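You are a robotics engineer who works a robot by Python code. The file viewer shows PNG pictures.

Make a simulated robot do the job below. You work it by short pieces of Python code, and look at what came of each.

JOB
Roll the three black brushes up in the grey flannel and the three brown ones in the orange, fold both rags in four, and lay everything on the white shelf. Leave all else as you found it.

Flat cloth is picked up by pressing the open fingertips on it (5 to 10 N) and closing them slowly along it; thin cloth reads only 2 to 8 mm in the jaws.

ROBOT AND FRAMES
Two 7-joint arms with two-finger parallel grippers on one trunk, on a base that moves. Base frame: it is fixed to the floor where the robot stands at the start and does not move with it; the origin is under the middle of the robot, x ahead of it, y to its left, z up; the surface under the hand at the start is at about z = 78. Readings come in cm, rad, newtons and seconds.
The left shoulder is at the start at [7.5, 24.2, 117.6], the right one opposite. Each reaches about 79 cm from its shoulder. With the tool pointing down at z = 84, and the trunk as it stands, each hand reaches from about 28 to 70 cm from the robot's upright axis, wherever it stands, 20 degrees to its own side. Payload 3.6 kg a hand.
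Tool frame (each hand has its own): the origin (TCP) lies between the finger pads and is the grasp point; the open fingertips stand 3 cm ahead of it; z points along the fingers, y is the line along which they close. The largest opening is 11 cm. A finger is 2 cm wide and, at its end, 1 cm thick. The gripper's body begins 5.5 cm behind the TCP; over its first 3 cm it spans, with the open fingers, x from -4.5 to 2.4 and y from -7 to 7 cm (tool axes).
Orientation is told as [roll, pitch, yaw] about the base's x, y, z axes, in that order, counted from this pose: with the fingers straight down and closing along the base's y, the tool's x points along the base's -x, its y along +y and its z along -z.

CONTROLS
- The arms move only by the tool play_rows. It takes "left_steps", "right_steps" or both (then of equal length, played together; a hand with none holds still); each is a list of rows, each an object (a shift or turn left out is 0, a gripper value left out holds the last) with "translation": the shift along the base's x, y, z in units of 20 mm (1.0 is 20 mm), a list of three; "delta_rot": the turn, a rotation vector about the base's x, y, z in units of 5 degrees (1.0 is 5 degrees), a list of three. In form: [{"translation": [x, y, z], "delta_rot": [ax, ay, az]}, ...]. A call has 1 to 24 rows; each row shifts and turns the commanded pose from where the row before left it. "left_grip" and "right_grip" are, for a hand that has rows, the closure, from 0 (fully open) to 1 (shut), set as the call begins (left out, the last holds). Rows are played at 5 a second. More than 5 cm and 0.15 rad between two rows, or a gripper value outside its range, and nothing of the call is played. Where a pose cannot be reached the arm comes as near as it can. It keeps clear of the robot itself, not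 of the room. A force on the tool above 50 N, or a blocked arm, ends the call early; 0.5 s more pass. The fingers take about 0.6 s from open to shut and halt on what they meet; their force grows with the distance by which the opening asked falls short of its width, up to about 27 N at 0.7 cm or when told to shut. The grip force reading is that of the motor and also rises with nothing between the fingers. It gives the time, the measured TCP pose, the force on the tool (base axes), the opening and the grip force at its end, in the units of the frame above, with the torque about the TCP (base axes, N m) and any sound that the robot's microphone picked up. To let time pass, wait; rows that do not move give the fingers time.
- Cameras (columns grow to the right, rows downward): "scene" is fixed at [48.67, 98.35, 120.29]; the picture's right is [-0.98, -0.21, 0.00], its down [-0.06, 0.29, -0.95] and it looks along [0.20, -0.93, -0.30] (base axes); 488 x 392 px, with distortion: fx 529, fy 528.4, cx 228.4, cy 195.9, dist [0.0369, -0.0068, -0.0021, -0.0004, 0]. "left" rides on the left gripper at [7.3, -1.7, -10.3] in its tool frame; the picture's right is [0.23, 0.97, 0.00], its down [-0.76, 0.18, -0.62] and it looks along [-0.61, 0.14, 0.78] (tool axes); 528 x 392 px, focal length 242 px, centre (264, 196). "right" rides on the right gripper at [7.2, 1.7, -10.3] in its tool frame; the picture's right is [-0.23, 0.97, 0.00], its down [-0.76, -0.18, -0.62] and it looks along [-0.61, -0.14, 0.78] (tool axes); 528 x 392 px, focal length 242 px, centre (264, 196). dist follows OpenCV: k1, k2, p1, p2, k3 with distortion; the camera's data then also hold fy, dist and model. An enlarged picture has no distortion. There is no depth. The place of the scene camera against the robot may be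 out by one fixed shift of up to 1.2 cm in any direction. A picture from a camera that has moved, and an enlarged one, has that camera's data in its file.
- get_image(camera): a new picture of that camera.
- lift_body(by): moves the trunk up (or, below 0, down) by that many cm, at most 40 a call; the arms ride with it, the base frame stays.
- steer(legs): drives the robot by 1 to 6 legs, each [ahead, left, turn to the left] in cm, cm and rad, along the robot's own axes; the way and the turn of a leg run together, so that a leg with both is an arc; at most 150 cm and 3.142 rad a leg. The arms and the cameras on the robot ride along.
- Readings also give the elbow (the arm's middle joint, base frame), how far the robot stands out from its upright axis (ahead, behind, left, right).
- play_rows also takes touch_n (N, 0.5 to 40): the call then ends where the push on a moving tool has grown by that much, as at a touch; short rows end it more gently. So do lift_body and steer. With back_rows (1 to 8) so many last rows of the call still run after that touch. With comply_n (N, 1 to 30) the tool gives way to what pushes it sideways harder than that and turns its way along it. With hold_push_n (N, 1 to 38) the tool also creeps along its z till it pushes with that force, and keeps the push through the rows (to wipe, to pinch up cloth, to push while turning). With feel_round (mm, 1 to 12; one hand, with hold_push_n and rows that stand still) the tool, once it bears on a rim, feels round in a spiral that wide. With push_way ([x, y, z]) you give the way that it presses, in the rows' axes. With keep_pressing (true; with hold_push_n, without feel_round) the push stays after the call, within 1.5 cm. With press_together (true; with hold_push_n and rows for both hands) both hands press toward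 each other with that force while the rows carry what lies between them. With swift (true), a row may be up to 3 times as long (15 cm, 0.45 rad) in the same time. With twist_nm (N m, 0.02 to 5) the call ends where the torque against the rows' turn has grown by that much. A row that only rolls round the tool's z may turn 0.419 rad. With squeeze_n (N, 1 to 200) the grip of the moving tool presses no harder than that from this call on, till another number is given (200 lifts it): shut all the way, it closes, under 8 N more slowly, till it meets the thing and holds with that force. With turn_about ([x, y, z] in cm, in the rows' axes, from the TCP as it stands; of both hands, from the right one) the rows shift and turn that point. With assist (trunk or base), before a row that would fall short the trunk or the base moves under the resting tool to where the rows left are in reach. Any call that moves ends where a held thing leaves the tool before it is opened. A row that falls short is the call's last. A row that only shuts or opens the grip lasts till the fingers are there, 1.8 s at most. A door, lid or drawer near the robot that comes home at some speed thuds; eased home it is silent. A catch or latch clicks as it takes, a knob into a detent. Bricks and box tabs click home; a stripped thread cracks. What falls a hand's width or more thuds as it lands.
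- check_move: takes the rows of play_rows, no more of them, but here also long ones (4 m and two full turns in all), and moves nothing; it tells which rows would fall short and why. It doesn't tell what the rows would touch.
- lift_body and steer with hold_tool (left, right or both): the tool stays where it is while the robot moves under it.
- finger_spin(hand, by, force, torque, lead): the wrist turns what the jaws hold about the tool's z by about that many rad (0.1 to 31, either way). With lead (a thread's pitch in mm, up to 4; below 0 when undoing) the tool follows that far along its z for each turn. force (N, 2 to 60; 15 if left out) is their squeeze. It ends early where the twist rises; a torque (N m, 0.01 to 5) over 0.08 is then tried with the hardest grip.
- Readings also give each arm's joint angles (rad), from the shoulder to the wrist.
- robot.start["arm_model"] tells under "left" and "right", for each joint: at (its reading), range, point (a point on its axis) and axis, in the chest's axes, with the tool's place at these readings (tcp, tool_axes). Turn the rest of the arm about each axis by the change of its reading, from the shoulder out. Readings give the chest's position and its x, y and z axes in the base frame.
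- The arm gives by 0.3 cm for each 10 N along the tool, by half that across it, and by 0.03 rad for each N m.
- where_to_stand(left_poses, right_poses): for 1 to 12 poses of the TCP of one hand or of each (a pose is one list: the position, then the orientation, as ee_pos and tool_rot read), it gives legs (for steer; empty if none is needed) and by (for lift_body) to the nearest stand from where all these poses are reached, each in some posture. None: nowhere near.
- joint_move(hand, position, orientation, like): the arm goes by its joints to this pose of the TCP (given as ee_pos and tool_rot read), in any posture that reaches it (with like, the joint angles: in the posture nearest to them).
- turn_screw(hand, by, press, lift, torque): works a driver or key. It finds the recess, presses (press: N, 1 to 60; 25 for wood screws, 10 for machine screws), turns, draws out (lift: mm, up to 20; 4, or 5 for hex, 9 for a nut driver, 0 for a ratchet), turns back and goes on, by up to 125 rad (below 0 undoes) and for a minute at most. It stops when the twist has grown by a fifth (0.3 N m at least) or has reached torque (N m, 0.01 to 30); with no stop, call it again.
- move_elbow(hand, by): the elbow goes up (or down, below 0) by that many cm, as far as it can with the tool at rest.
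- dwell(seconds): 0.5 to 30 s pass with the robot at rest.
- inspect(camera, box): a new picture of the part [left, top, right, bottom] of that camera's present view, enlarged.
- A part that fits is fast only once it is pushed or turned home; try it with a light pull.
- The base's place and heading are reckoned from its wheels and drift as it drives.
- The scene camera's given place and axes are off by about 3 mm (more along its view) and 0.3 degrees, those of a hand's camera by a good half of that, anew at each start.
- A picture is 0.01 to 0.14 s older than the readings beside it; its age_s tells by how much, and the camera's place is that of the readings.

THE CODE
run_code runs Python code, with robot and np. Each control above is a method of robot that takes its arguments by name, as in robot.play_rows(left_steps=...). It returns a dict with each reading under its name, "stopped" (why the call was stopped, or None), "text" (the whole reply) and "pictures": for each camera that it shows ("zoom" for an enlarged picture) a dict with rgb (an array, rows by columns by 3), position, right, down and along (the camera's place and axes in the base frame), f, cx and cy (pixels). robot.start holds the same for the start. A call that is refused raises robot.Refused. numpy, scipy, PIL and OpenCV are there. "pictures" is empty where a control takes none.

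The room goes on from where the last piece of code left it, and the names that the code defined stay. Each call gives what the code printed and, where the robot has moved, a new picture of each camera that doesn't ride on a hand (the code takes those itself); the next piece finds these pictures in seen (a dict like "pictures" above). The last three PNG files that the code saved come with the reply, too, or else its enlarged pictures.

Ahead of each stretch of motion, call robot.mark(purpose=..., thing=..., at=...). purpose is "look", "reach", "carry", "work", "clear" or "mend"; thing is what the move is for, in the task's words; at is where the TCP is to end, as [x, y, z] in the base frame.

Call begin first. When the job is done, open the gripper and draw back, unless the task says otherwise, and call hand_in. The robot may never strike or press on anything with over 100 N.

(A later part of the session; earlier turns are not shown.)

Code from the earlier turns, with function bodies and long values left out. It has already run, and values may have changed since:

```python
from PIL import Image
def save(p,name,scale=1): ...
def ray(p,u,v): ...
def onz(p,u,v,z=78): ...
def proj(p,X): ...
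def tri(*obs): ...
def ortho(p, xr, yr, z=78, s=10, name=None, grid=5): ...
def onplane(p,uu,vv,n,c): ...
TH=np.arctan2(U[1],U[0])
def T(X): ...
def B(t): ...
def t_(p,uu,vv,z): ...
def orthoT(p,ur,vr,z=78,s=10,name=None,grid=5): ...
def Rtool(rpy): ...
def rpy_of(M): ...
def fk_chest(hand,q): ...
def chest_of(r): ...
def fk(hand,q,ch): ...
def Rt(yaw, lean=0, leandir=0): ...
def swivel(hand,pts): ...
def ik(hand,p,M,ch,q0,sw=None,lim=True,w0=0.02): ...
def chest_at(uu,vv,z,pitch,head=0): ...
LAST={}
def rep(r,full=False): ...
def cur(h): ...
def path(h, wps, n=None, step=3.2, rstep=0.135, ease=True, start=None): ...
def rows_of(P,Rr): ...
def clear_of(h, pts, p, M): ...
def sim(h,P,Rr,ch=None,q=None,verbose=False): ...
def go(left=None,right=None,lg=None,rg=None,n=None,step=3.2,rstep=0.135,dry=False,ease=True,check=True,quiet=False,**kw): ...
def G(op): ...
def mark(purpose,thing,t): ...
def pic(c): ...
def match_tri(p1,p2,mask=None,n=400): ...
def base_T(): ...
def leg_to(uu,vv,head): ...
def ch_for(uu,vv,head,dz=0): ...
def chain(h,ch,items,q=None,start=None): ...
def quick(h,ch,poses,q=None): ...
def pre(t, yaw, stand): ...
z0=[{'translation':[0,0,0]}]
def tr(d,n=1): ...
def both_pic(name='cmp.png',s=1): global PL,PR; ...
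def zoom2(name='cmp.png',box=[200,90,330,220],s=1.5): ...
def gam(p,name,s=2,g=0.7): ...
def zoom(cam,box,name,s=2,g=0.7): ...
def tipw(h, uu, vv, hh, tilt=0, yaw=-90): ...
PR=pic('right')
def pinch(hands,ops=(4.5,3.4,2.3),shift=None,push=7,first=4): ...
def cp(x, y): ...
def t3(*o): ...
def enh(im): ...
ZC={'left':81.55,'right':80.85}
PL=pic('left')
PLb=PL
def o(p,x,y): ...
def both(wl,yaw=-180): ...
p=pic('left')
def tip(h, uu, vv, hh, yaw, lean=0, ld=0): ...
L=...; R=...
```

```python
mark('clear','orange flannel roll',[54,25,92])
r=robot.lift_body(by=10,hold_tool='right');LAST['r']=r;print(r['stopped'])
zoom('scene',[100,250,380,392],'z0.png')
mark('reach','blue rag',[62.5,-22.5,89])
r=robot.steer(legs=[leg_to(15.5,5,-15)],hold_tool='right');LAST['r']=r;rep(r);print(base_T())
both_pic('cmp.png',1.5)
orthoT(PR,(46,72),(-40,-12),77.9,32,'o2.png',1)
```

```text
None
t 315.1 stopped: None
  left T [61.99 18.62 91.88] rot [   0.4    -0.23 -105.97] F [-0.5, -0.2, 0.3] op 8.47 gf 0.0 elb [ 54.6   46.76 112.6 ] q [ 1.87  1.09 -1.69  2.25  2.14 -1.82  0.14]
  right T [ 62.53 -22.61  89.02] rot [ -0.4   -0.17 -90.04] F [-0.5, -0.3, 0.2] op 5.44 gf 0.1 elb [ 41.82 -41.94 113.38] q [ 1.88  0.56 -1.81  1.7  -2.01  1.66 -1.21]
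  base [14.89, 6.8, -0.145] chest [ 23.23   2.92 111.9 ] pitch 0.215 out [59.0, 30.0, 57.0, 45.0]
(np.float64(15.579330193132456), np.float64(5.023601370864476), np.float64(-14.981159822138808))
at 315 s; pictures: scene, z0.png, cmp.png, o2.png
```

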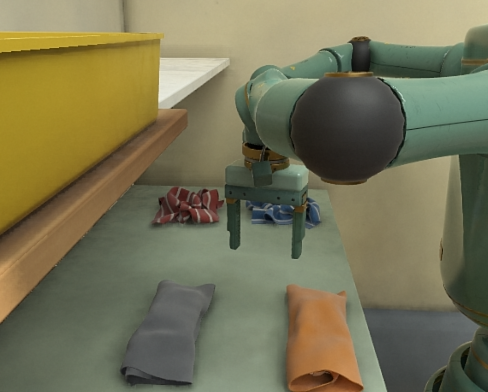

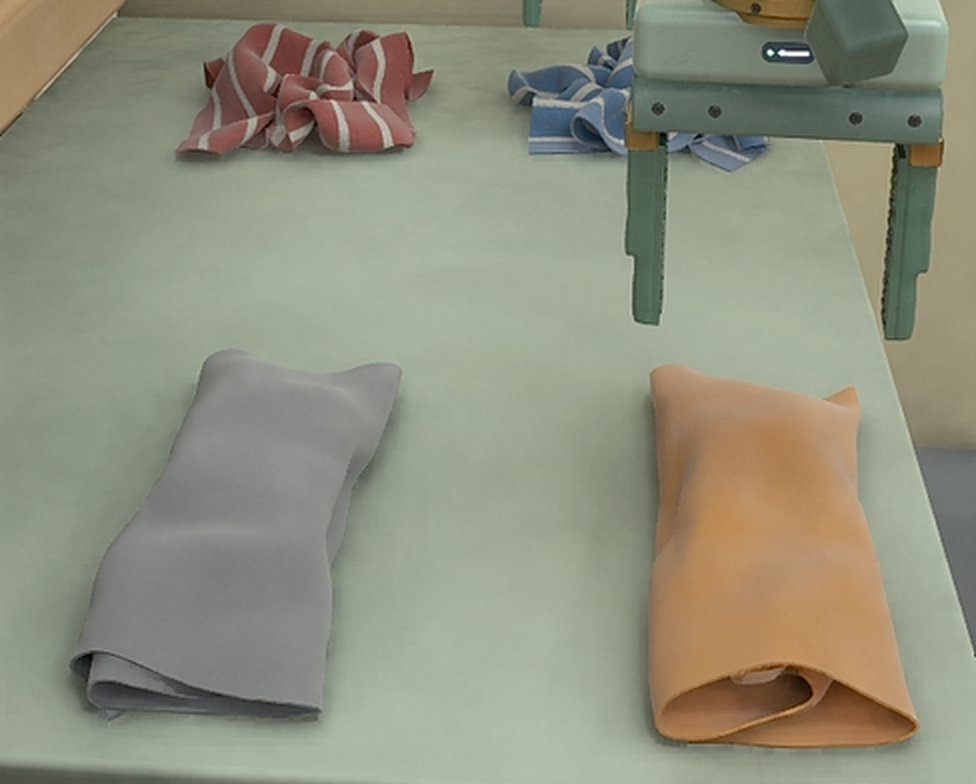

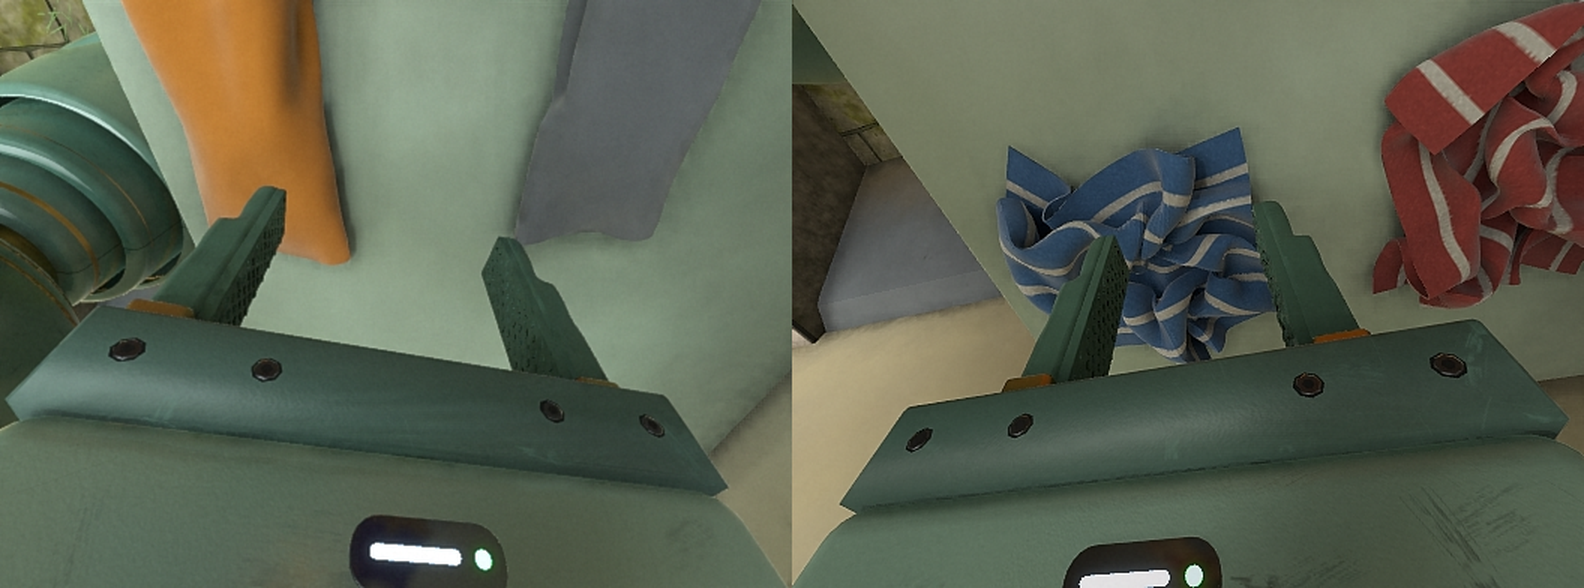

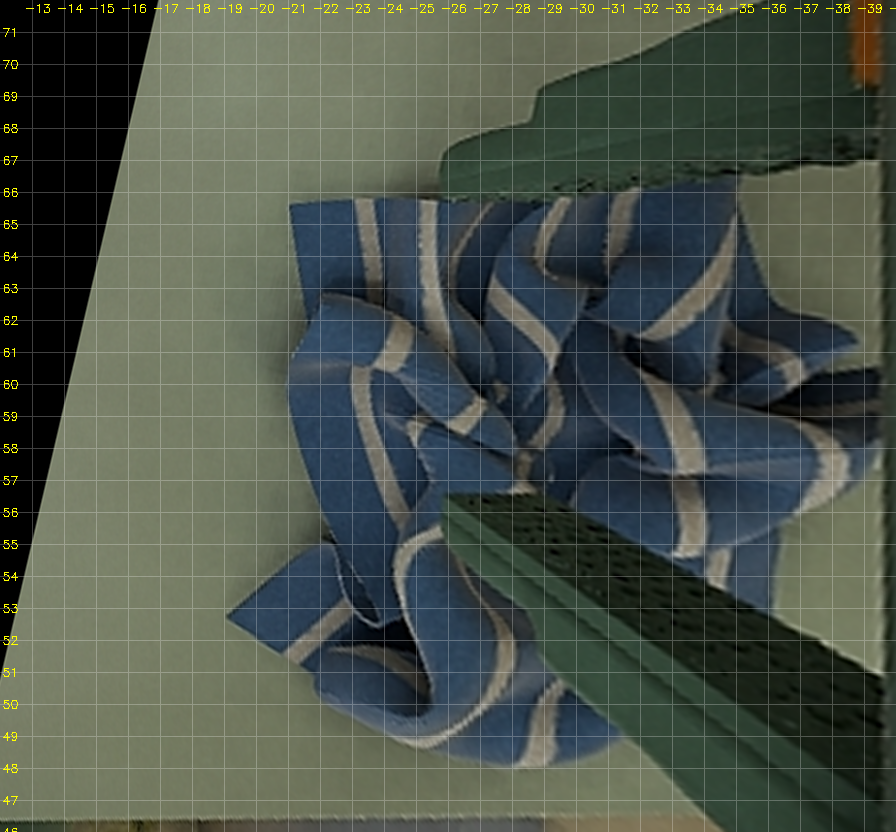

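```python
Lw=[tip('left',57,7,9,-125),tip('left',52,-3,6,-143)]
Rw=[tip('right',64.7,-22.0,3,-83),tip('right',64.8,-22.0,0.25,-82)]
go(left=Lw,right=Rw,dry=True)
mark('reach','blue rag',Rw[-1][0])
r=go(left=Lw,right=Rw,lg=1,rg=G(0.3),squeeze_n=200,quiet=True)
r=robot.play_rows(right_steps=z0*3,hold_push_n=5);LAST['r']=r;rep(r)
z=T(r['right_ee_pos'])[2]
mark('work','blue rag',[70,-15,z])
r=go(right=[([70,-15,z],Rt(-120))],n=8,hold_push_n=5)
both_pic('cmp.png',1.5)
zoom('scene',[210,170,340,260],'zs.png')
```

```text
rows 9
left sim: err 0.00 shelf 3.0 wall 44.8 end q [ 1.73  0.29 -1.68  2.07  2.02 -1.79  0.11] elb [ 62.59  23.79 109.41] sw 92
right sim: err 0.00 shelf 6.0 wall 6.6 end q [ 1.72  0.47 -1.85  1.52 -2.05  1.5  -1.35] elb [ 43.64 -39.7  108.89] sw 101
check: every row is in reach
t 318.3 stopped: None
  left T [51.95 -2.98 87.63] rot [   0.11   -0.29 -142.87] F [-0.2, 0.0, 0.1] op 0.0 gf 21.5 elb [ 62.6   23.89 109.71] q [ 1.74  0.3  -1.69  2.07  2.01 -1.77  0.11]
  right T [ 64.81 -21.96  80.7 ] rot [  0.    -0.11 -82.19] F [-1.3, -0.4, 4.1] op 0.31 gf 0.0 elb [ 43.69 -39.54 108.71] q [ 1.72  0.46 -1.85  1.52 -2.05  1.5  -1.34]
  base [14.88, 6.8, -0.145] chest [ 23.2    2.94 111.91] pitch 0.215 out [61.0, 30.0, 37.0, 43.0]
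   left_mean force : [-0.3, 0.06, 0.2]
   right_mean force : [-0.39, -0.02, 1.34]
   right joints allow a turn about the tool's z of : [4.712, -1.745]
t 320.2 stopped: None
  left T [51.95 -2.99 87.6 ] rot [   0.11   -0.17 -142.87] F [-0.4, 0.0, 0.2] op 0.0 gf 21.1 elb [ 62.59  23.9  109.61] q [ 1.74  0.3  -1.69  2.07  2.01 -1.77  0.11]
  right T [ 69.94 -15.1   80.69] rot [  -0.34    0.   -119.78] F [-0.8, -1.9, 5.7] op 0.31 gf 0.0 elb [ 47.59 -32.05 106.89] q [ 1.66  0.19 -1.76  1.19 -2.08  1.58 -0.77]
  base [14.88, 6.8, -0.145] chest [ 23.18   2.95 111.91] pitch 0.214 out [64.0, 30.0, 37.0, 34.0]
   right joints allow a turn about the tool's z of : [4.014, -2.269]
at 320 s; pictures: scene, cmp.png, zs.png
```

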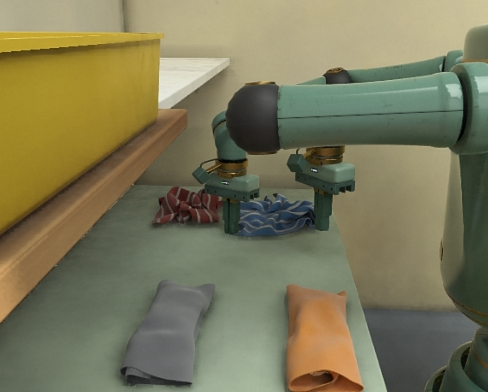

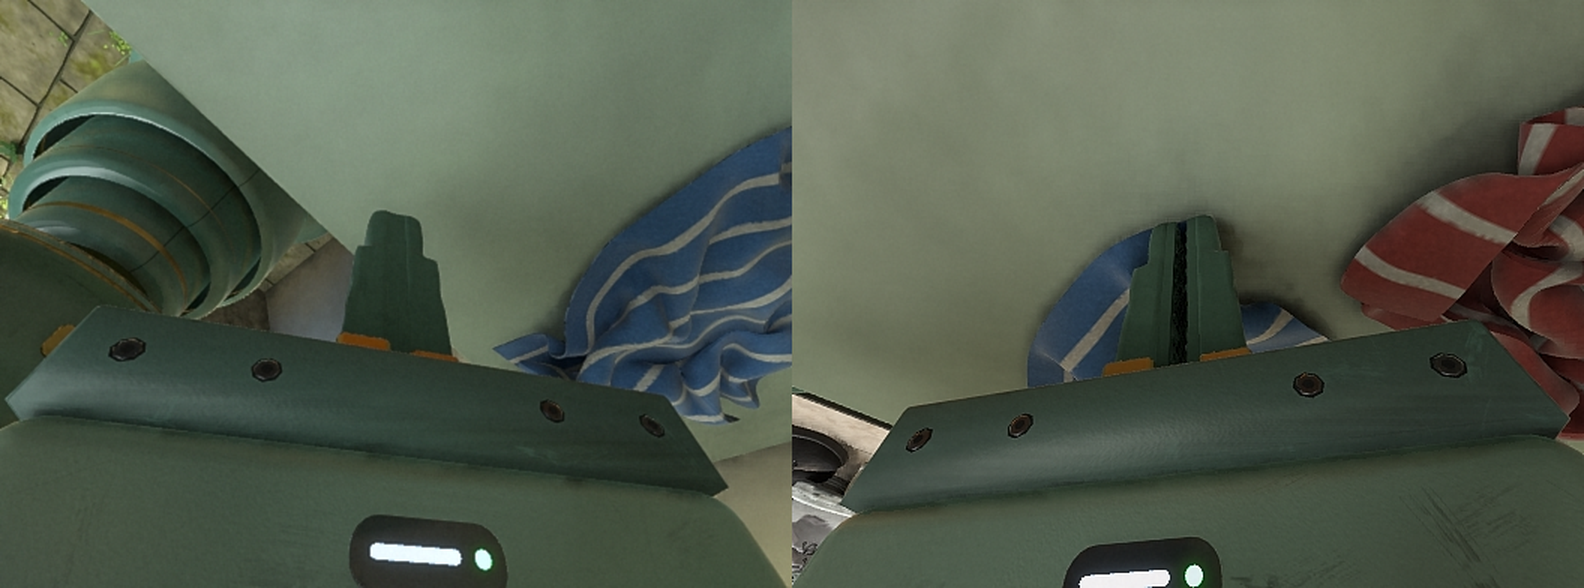

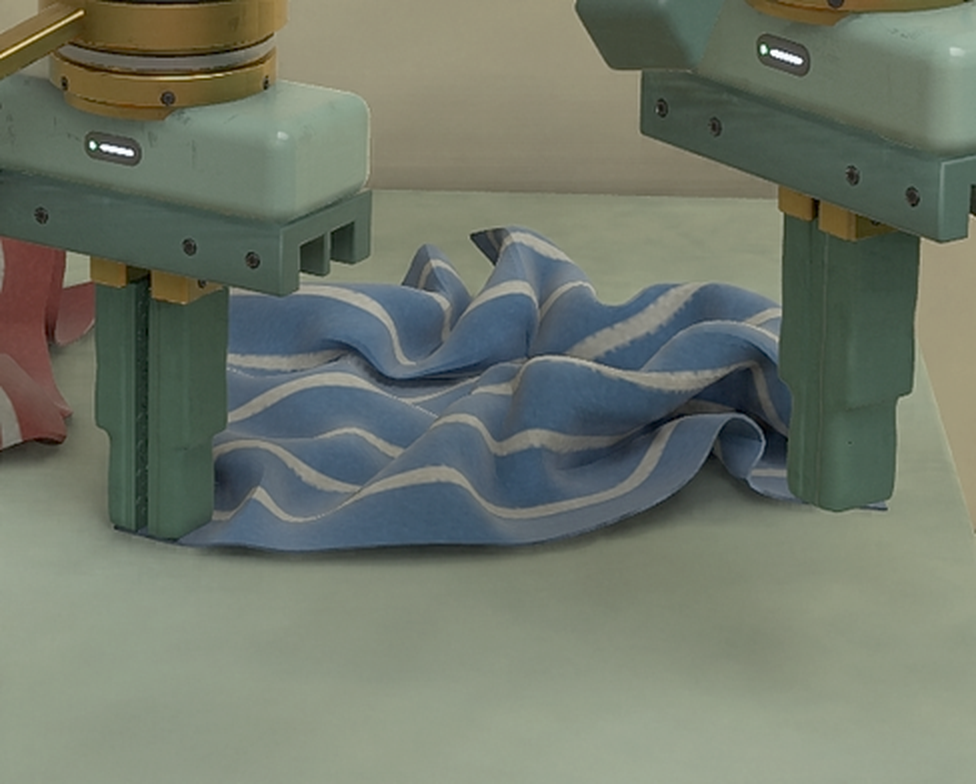

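```python
orthoT(PL,(46,76),(-34,-6),78.4,28,'o1.png',1)
orthoT(PR,(56,80),(-28,-6),77.9,32,'o2.png',1)
```

```text
at 320 s; pictures: o1.png, o2.png
```

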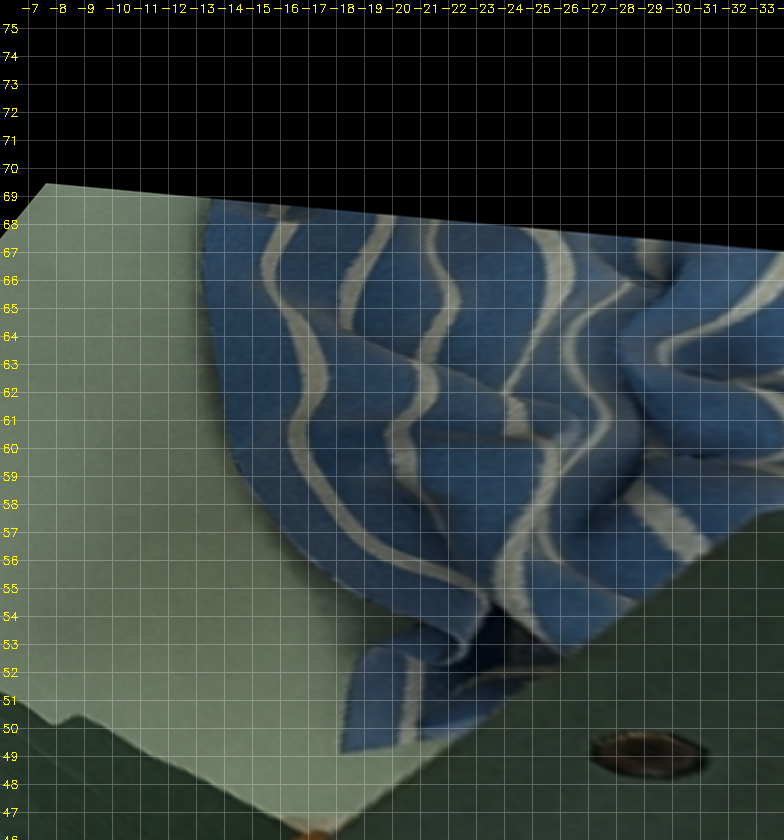

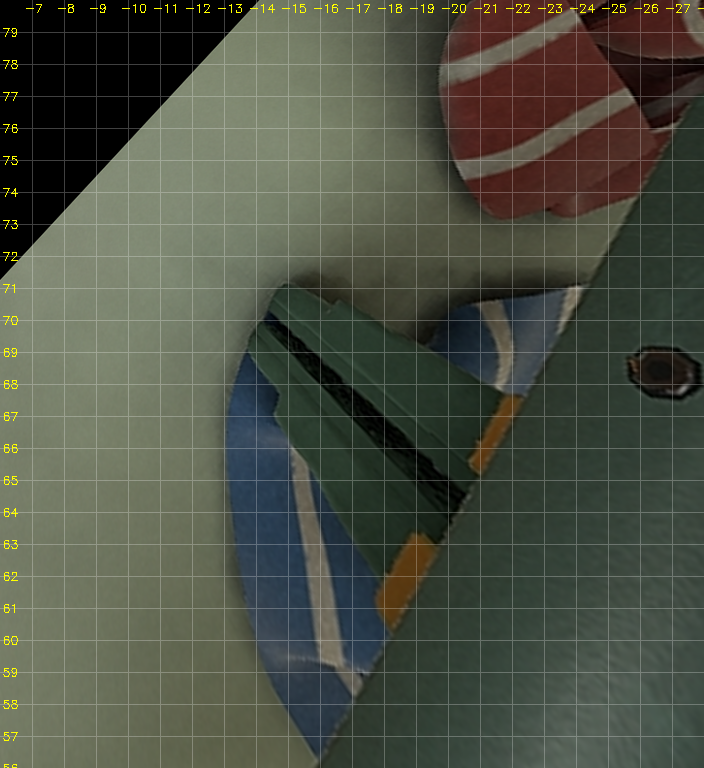

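```python
Lw=[tip('left',50.6,-14,4,-112),tip('left',50.05,-19.0,1.6,-99),tip('left',50.05,-19.15,0.25,-98)]
go(left=Lw,dry=True)
mark('reach','blue rag',Lw[-1][0])
r=go(left=Lw,lg=G(0.3),quiet=True)
r=robot.play_rows(left_steps=z0*3,hold_push_n=5);LAST['r']=r;rep(r)
z=T(r['left_ee_pos'])[2]
Lw=[([49.3,-9,z],Rt(-113)),([49.8,1.2,z],Rt(-129))]
go(left=Lw,dry=True)
mark('work','blue rag',Lw[-1][0])
r=go(left=Lw,n=13,hold_push_n=5)
both_pic('cmp.png',1.5)
zoom('scene',[210,170,350,290],'zs.png')
orthoT(PL,(46,76),(-26,8),78.4,26,'o1.png',1)
```

```text
rows 8
left sim: err 0.00 shelf 4.6 wall 30.9 end q [ 1.66 -0.24 -1.8   1.39  1.97 -1.62  0.69] elb [ 56.94   8.22 107.24] sw 95
check: every row is in reach
t 323.1 stopped: None
  left T [ 50.12 -19.14  81.44] rot [ -0.11   0.23 -98.29] F [-0.6, -0.1, 5.0] op 0.2 gf 0.1 elb [ 56.83   8.15 107.  ] q [ 1.65 -0.24 -1.8   1.38  1.96 -1.62  0.69]
  right T [ 69.94 -15.08  80.69] rot [  -0.23    0.11 -119.78] F [-0.4, -1.4, 5.3] op 0.31 gf 0.1 elb [ 47.59 -32.05 106.89] q [ 1.65  0.19 -1.76  1.19 -2.08  1.58 -0.77]
  base [14.88, 6.79, -0.145] chest [ 23.17   2.92 111.99] pitch 0.214 out [64.0, 30.0, 31.0, 34.0]
   left_mean force : [-0.12, -0.32, 0.82]
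   right_mean force : [-0.7, -1.17, 5.92]
   left joints allow a turn about the tool's z of : [3.84, -2.443]
rows 8
left sim: err 0.00 shelf 5.3 wall 30.8 end q [ 1.67  0.37 -1.87  2.19  1.76 -1.62  0.37] elb [ 62.36  26.34 107.36] sw 95
check: every row is in reach
t 326.1 stopped: None
  left T [49.7   1.1  81.39] rot [   0.29   -0.23 -128.66] F [0.0, -1.5, 6.3] op 0.2 gf 0.2 elb [ 62.45  26.13 107.72] q [ 1.69  0.36 -1.89  2.2   1.75 -1.6   0.38]
  right T [ 69.94 -15.08  80.69] rot [  -0.23    0.11 -119.78] F [-0.2, -1.1, 5.7] op 0.31 gf 0.1 elb [ 47.59 -32.05 106.89] q [ 1.65  0.19 -1.76  1.19 -2.08  1.58 -0.77]
  base [14.88, 6.79, -0.145] chest [ 23.16   2.92 111.99] pitch 0.214 out [64.0, 30.0, 40.0, 34.0]
   left joints allow a turn about the tool's z of : [3.491, -2.618]
at 327 s; pictures: scene, cmp.png, zs.png, o1.png
```

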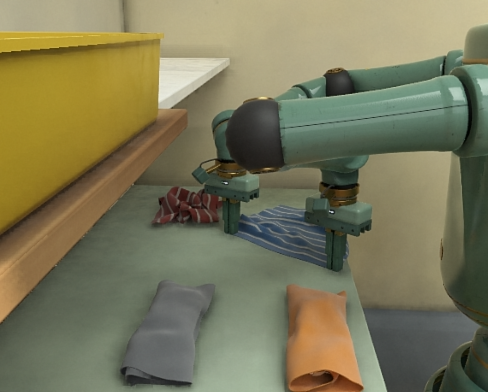

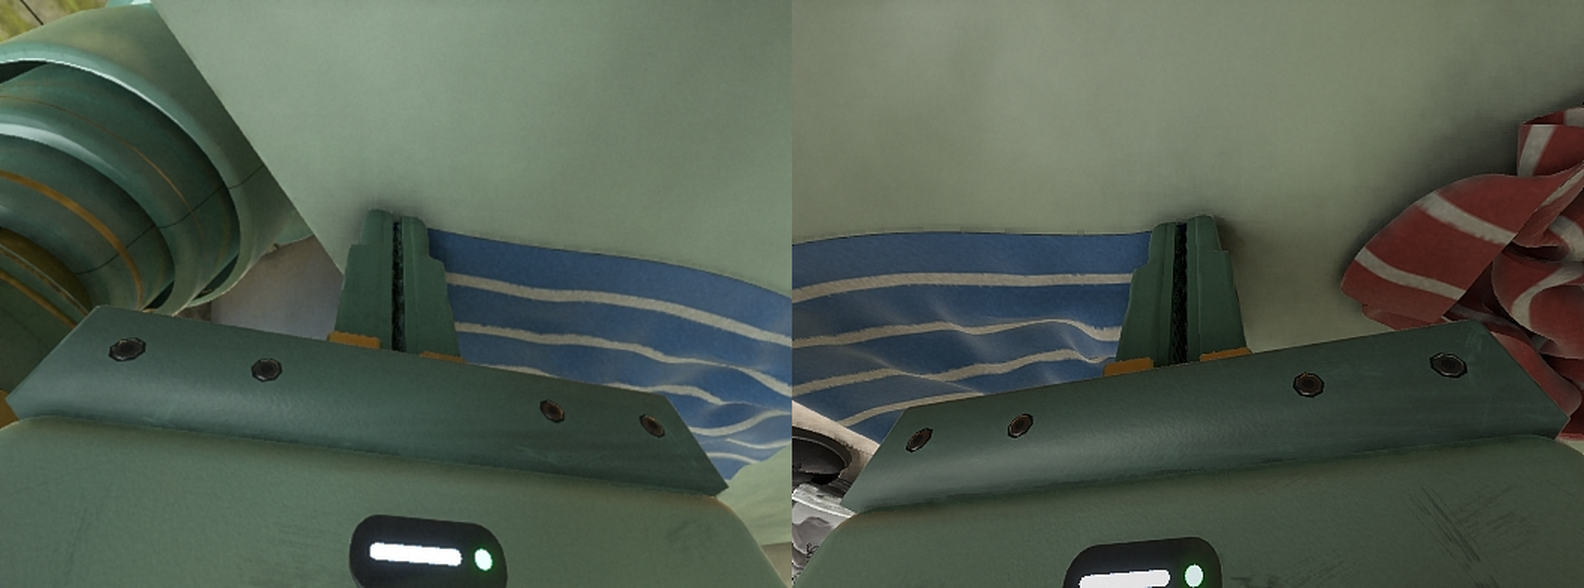

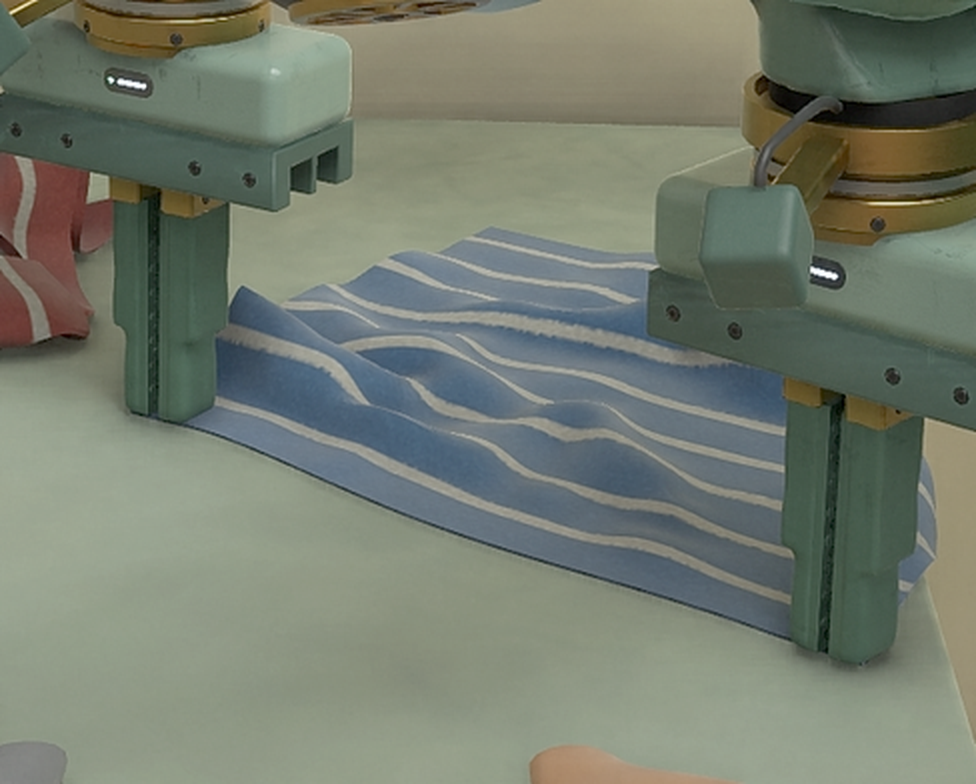

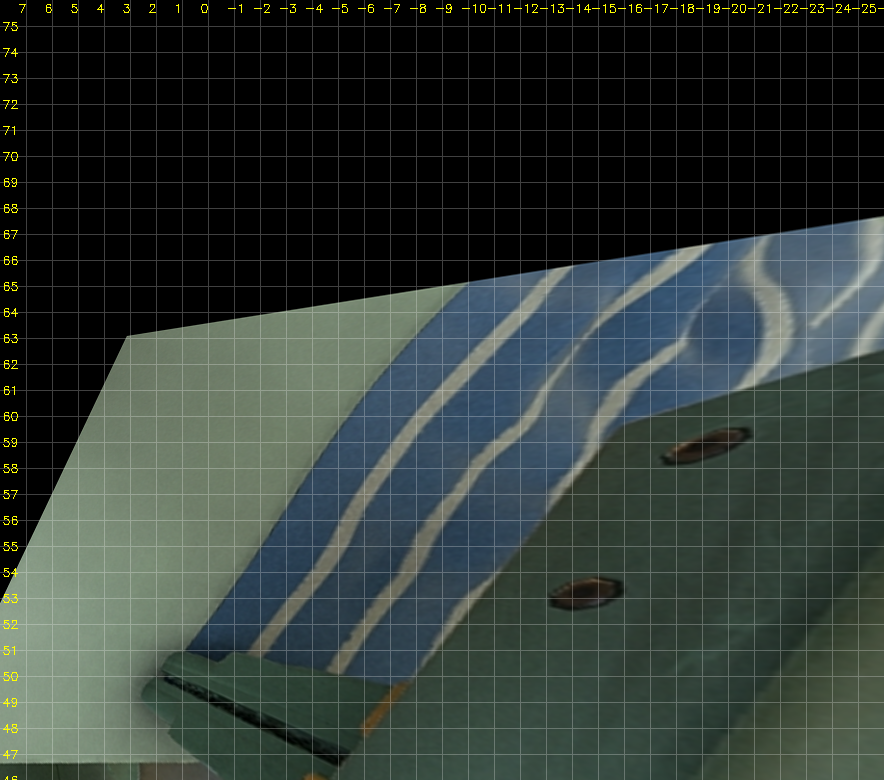

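```python
orthoT(PL,(46,60),(-8,6),78.4,55,'o1.png',1)
orthoT(PR,(60,74),(-20,-6),77.85,55,'o2.png',1)
PS=pic('scene');orthoT(PS,(40,80),(-42,8),78.1,16,'o3.png',2)
```

```text
at 327 s; pictures: o1.png, o2.png, o3.png
```

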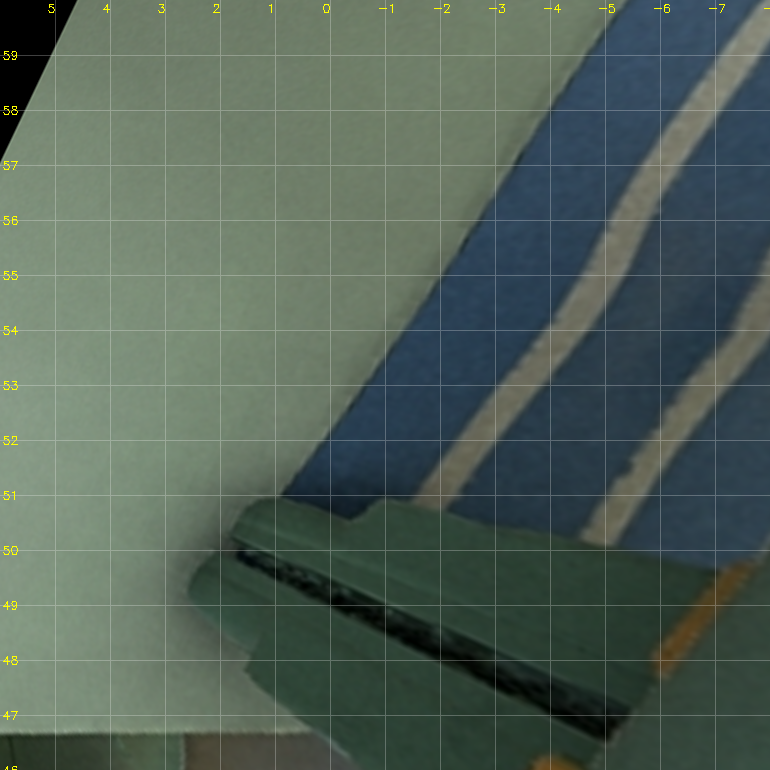

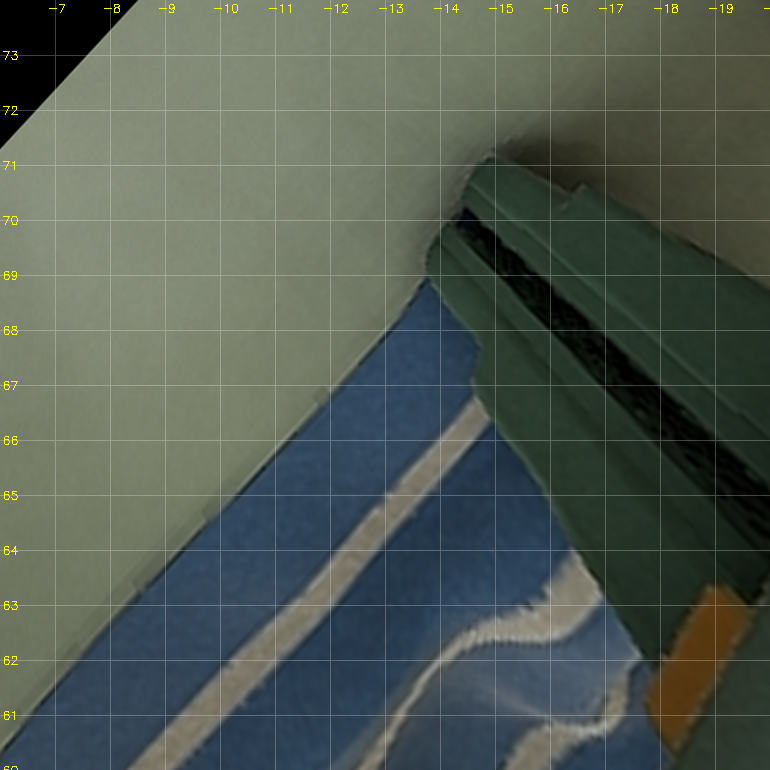

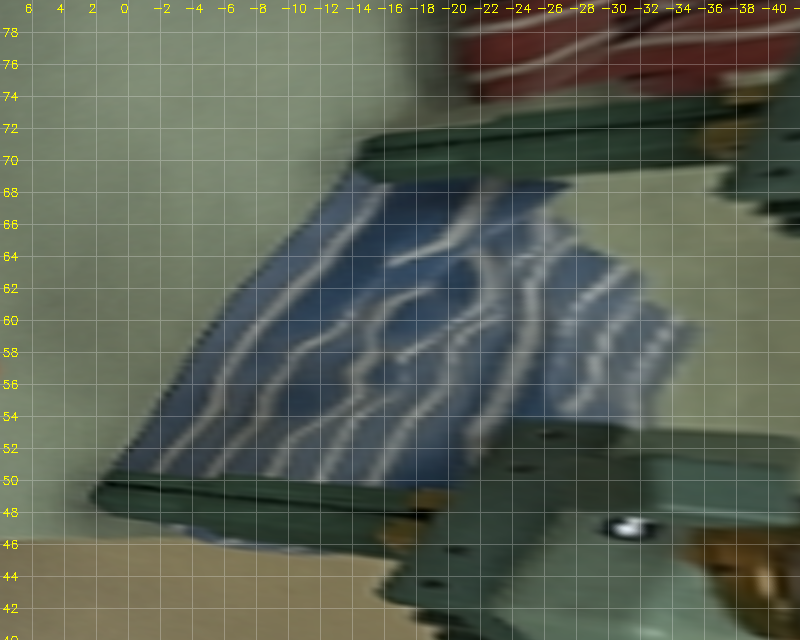

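```python
mark('reach','blue rag',tip('right',67.6,-12.7,0,-132)[0])
r=go(left=[tip('left',50.3,0.8,0.9,-128)],right=[tip('right',69.5,-14.6,0.9,-122)],n=2,quiet=True)
r=go(left=[tip('left',52.2,-0.2,1.0,-126),tip('left',52.65,-0.45,0.25,-126)],right=[tip('right',67.9,-13.0,1.0,-131),tip('right',67.6,-12.7,0.25,-132)],n=4,lg=G(5.4),rg=G(5.4),quiet=True)
both_pic('cmp0.png',1.5)
```

```text
at 330 s; pictures: scene, cmp0.png
```

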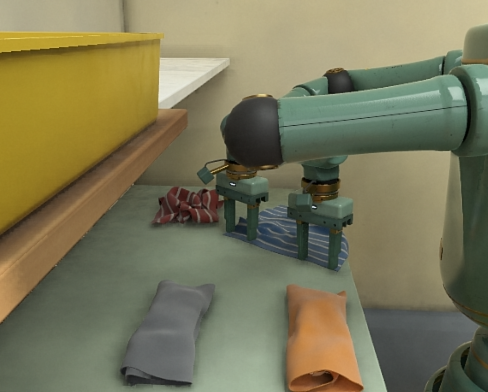

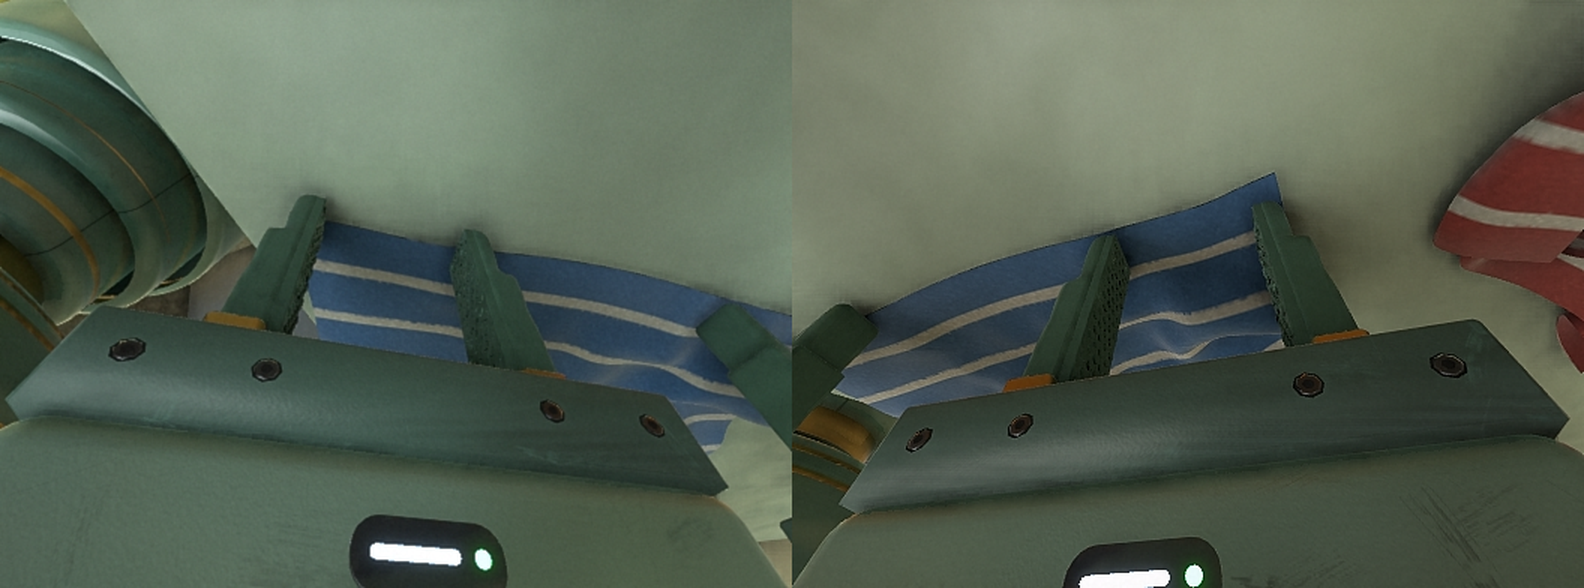

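```python
def foot(h,p,name,ur,vr,z,s=55):
    orthoT(p,ur,vr,z,s,name,1)
    im=Image.open(name).convert('RGB');from PIL import ImageDraw;d=ImageDraw.Draw(im)
    P,M=cur(h);op=LAST['r'][h+'_opening']
    for sy in (-1,1):
        c=[T(P+M@np.array([x,sy*(op/2+y),3])) for x,y in ((-1,0),(1,0),(1,1),(-1,1),(-1,0))]
        d.line([((vr[1]-q[1])*s,(ur[1]-q[0])*s) for q in c],fill=(255,0,0),width=2)
    im.save(name)
foot('left',PL,'o1.png',(46,60),(-8,6),78.4)
foot('right',PR,'o2.png',(60,74),(-20,-6),77.85)
zoom('scene',[210,190,360,290],'zs.png')
```

```text
at 330 s; pictures: o1.png, o2.png, zs.png
```

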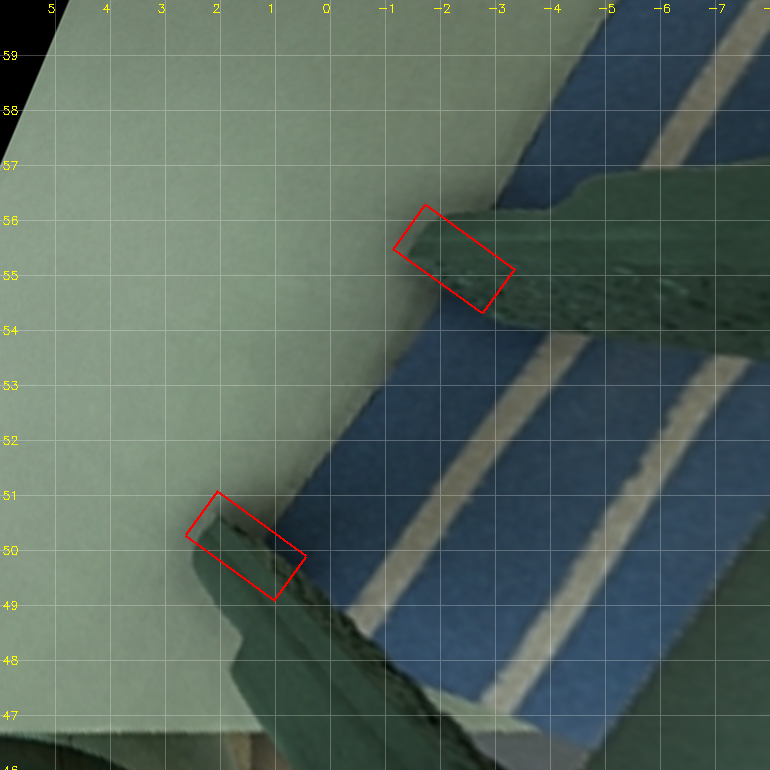

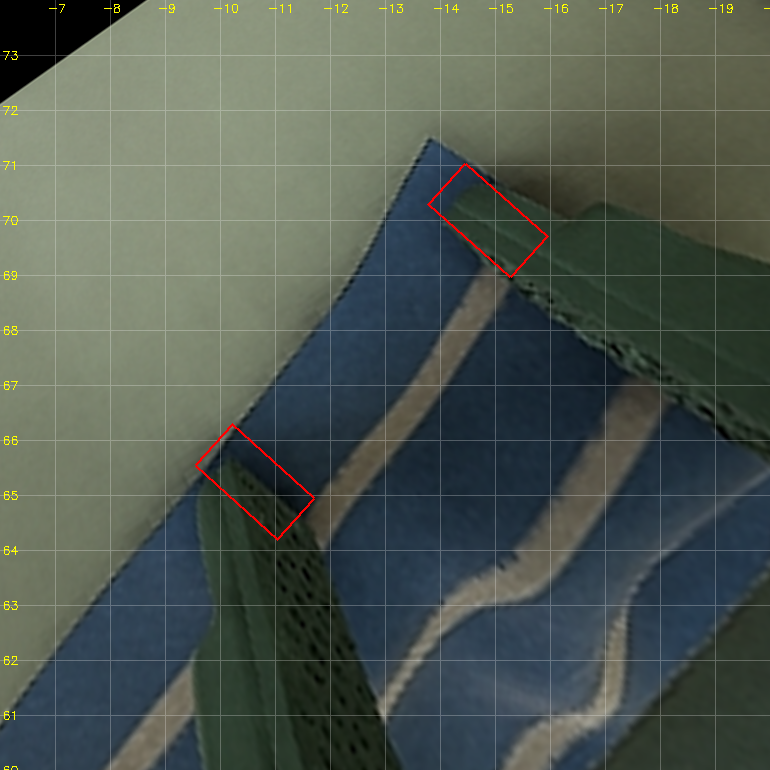

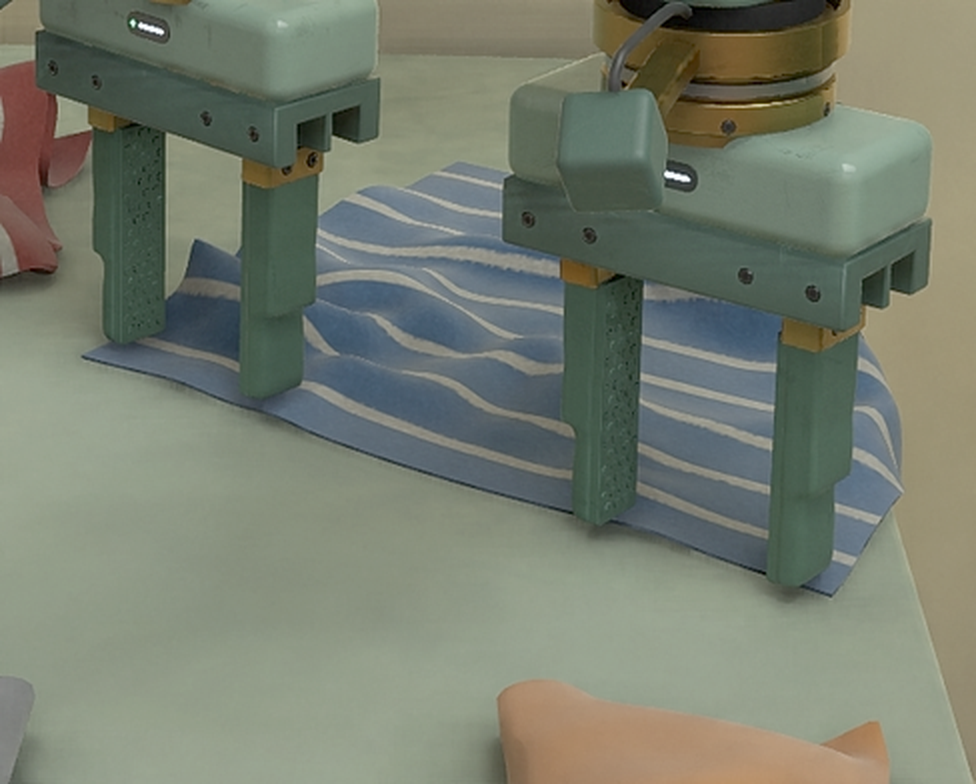

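```python
r=go(left=[tip('left',52.56,-0.58,0.15,-125.7)],right=[tip('right',68.1,-11.6,0.2,-126)],n=2,quiet=True)
d=np.array([np.cos(np.radians(-35.3)),np.sin(np.radians(-35.3)),0])*0.35
r=pinch(['left','right'],ops=(4.5,3.4,2.3,1.3,0),shift={'left':d,'right':-d})
both_pic('cmp.png',1.5)
zoom('scene',[210,190,360,290],'zs.png')
```

```text
pressed [('left', 81.43, [-0.8, 2.0, 8.9]), ('right', 80.69, [0.2, -0.9, 8.2])]
t 335.9 stopped: None
  left T [53.92 -1.65 81.43] rot [   0.11    0.   -125.85] F [-1.3, 2.1, 7.1] op 0.2 gf 27.1 elb [ 62.45  25.01 107.9 ] q [ 1.69  0.33 -1.85  2.01  1.82 -1.59  0.26]
  right T [ 66.71 -10.59  80.72] rot [   0.11    0.29 -126.19] F [0.5, -0.3, 3.3] op 0.27 gf 6.8 elb [ 47.78 -31.56 106.68] q [ 1.65  0.18 -1.76  1.36 -2.14  1.59 -0.47]
  base [14.88, 6.8, -0.145] chest [ 23.16   2.96 111.98] pitch 0.214 out [60.0, 30.0, 38.0, 34.0]
   left_mean force : [-1.75, 0.77, 4.87]
   right_mean force : [0.69, -0.49, 5.07]
   left joints allow a turn about the tool's z of : [3.316, -2.793]
   right joints allow a turn about the tool's z of : [3.84, -2.618]
at 336 s; pictures: scene, cmp.png, zs.png
```

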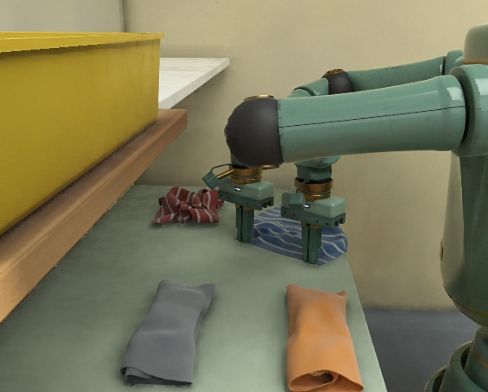

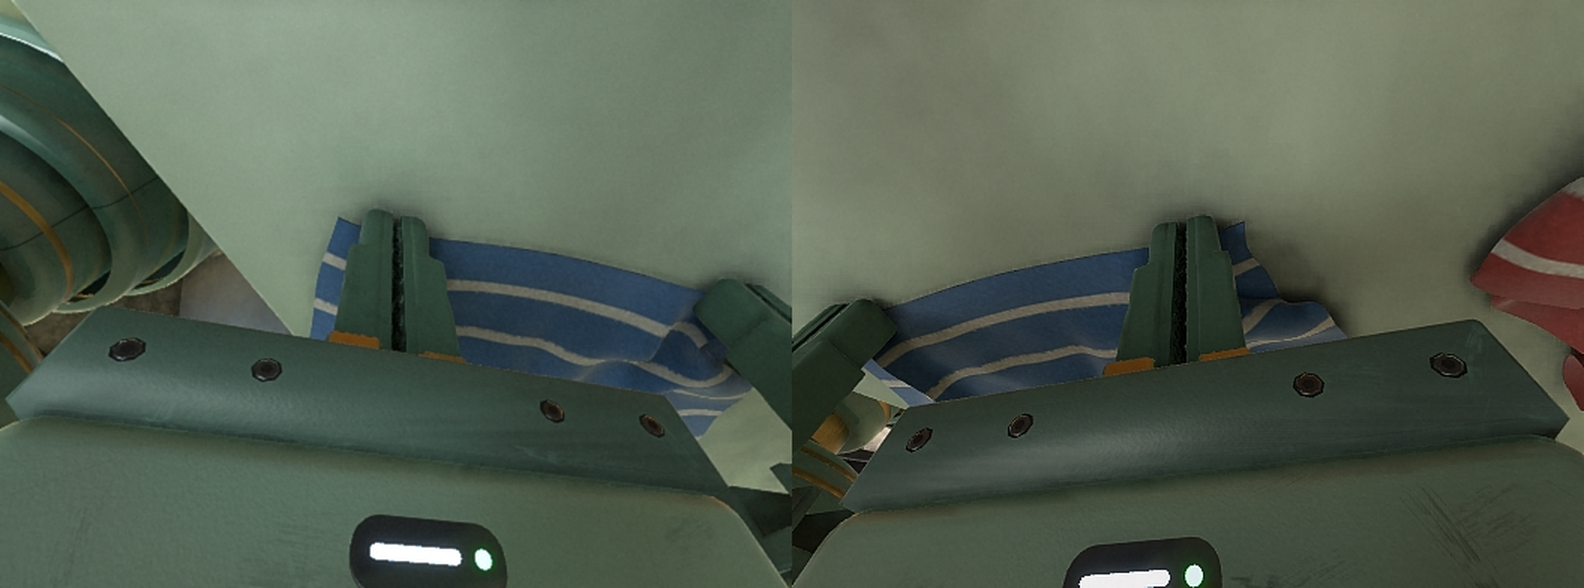

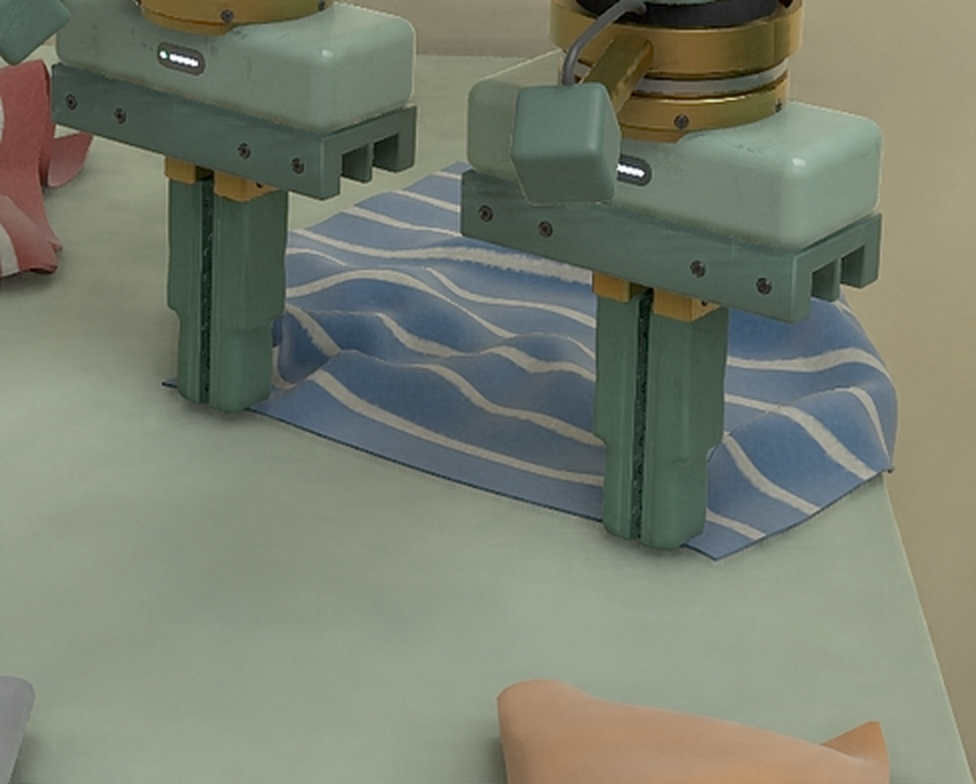

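```python
def pair(w,sp,dh=(0,0)):
    Lw=[];Rw=[]
    for cu,cv,hh,yaw,lean in w:
        a=np.radians(yaw+90);dx,dy=np.cos(a)*sp/2,np.sin(a)*sp/2
        Lw.append(tip('left',cu-dx,cv-dy,hh+dh[0],yaw,lean,yaw+180));Rw.append(tip('right',cu+dx,cv+dy,hh+dh[1],yaw,lean,yaw+180))
    return dict(left=Lw,right=Rw)
SP=15.6
w=[(59.9,-6.1,2.5,-128,1),(59,-6,8,-139,4),(59,-5.5,17,-160,10),(61.5,-5,26,-176,14),(65,-5,30.5,-180,14)]
go(**pair(w,SP),dry=True)
mark('work','blue rag',pair(w,SP)['right'][-1][0])
r=go(**pair(w,SP),step=2.8,lg=1,rg=1)
both_pic('cmp.png',1.5)
zoom('scene',[170,70,370,290],'zs.png')
```

```text
rows 12
left sim: err 0.00 shelf 4.4 wall 46.9 end q [ 2.23  0.5  -1.48  1.84  2.56 -2.2  -0.75] elb [ 59.57  31.05 124.06] sw 97
right sim: err 0.00 shelf 3.8 wall 9.3 end q [ 2.14  0.35 -1.45  1.62 -2.12  2.05  0.35] elb [ 43.88 -35.95 122.47] sw 94
check: every row is in reach
t 339.2 stopped: None
  left T [ 64.4    2.82 111.68] rot [  -0.11   13.98 -179.76] F [-0.3, -0.4, -0.4] op 0.2 gf 26.9 elb [ 59.62  31.07 124.1 ] q [ 2.23  0.5  -1.49  1.84  2.55 -2.19 -0.75]
  right T [ 64.28 -12.82 111.1 ] rot [  -0.23   13.69 -179.99] F [-0.6, -0.2, 0.0] op 0.27 gf 6.8 elb [ 43.79 -36.03 122.71] q [ 2.15  0.35 -1.46  1.63 -2.1   2.03  0.35]
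  base [14.88, 6.8, -0.145] chest [ 23.23   2.93 111.99] pitch 0.214 out [59.0, 30.0, 43.0, 38.0]
   left joints allow a turn about the tool's z of : [2.793, -4.538]
   right joints allow a turn about the tool's z of : [2.967, -3.316]
at 340 s; pictures: scene, cmp.png, zs.png
```

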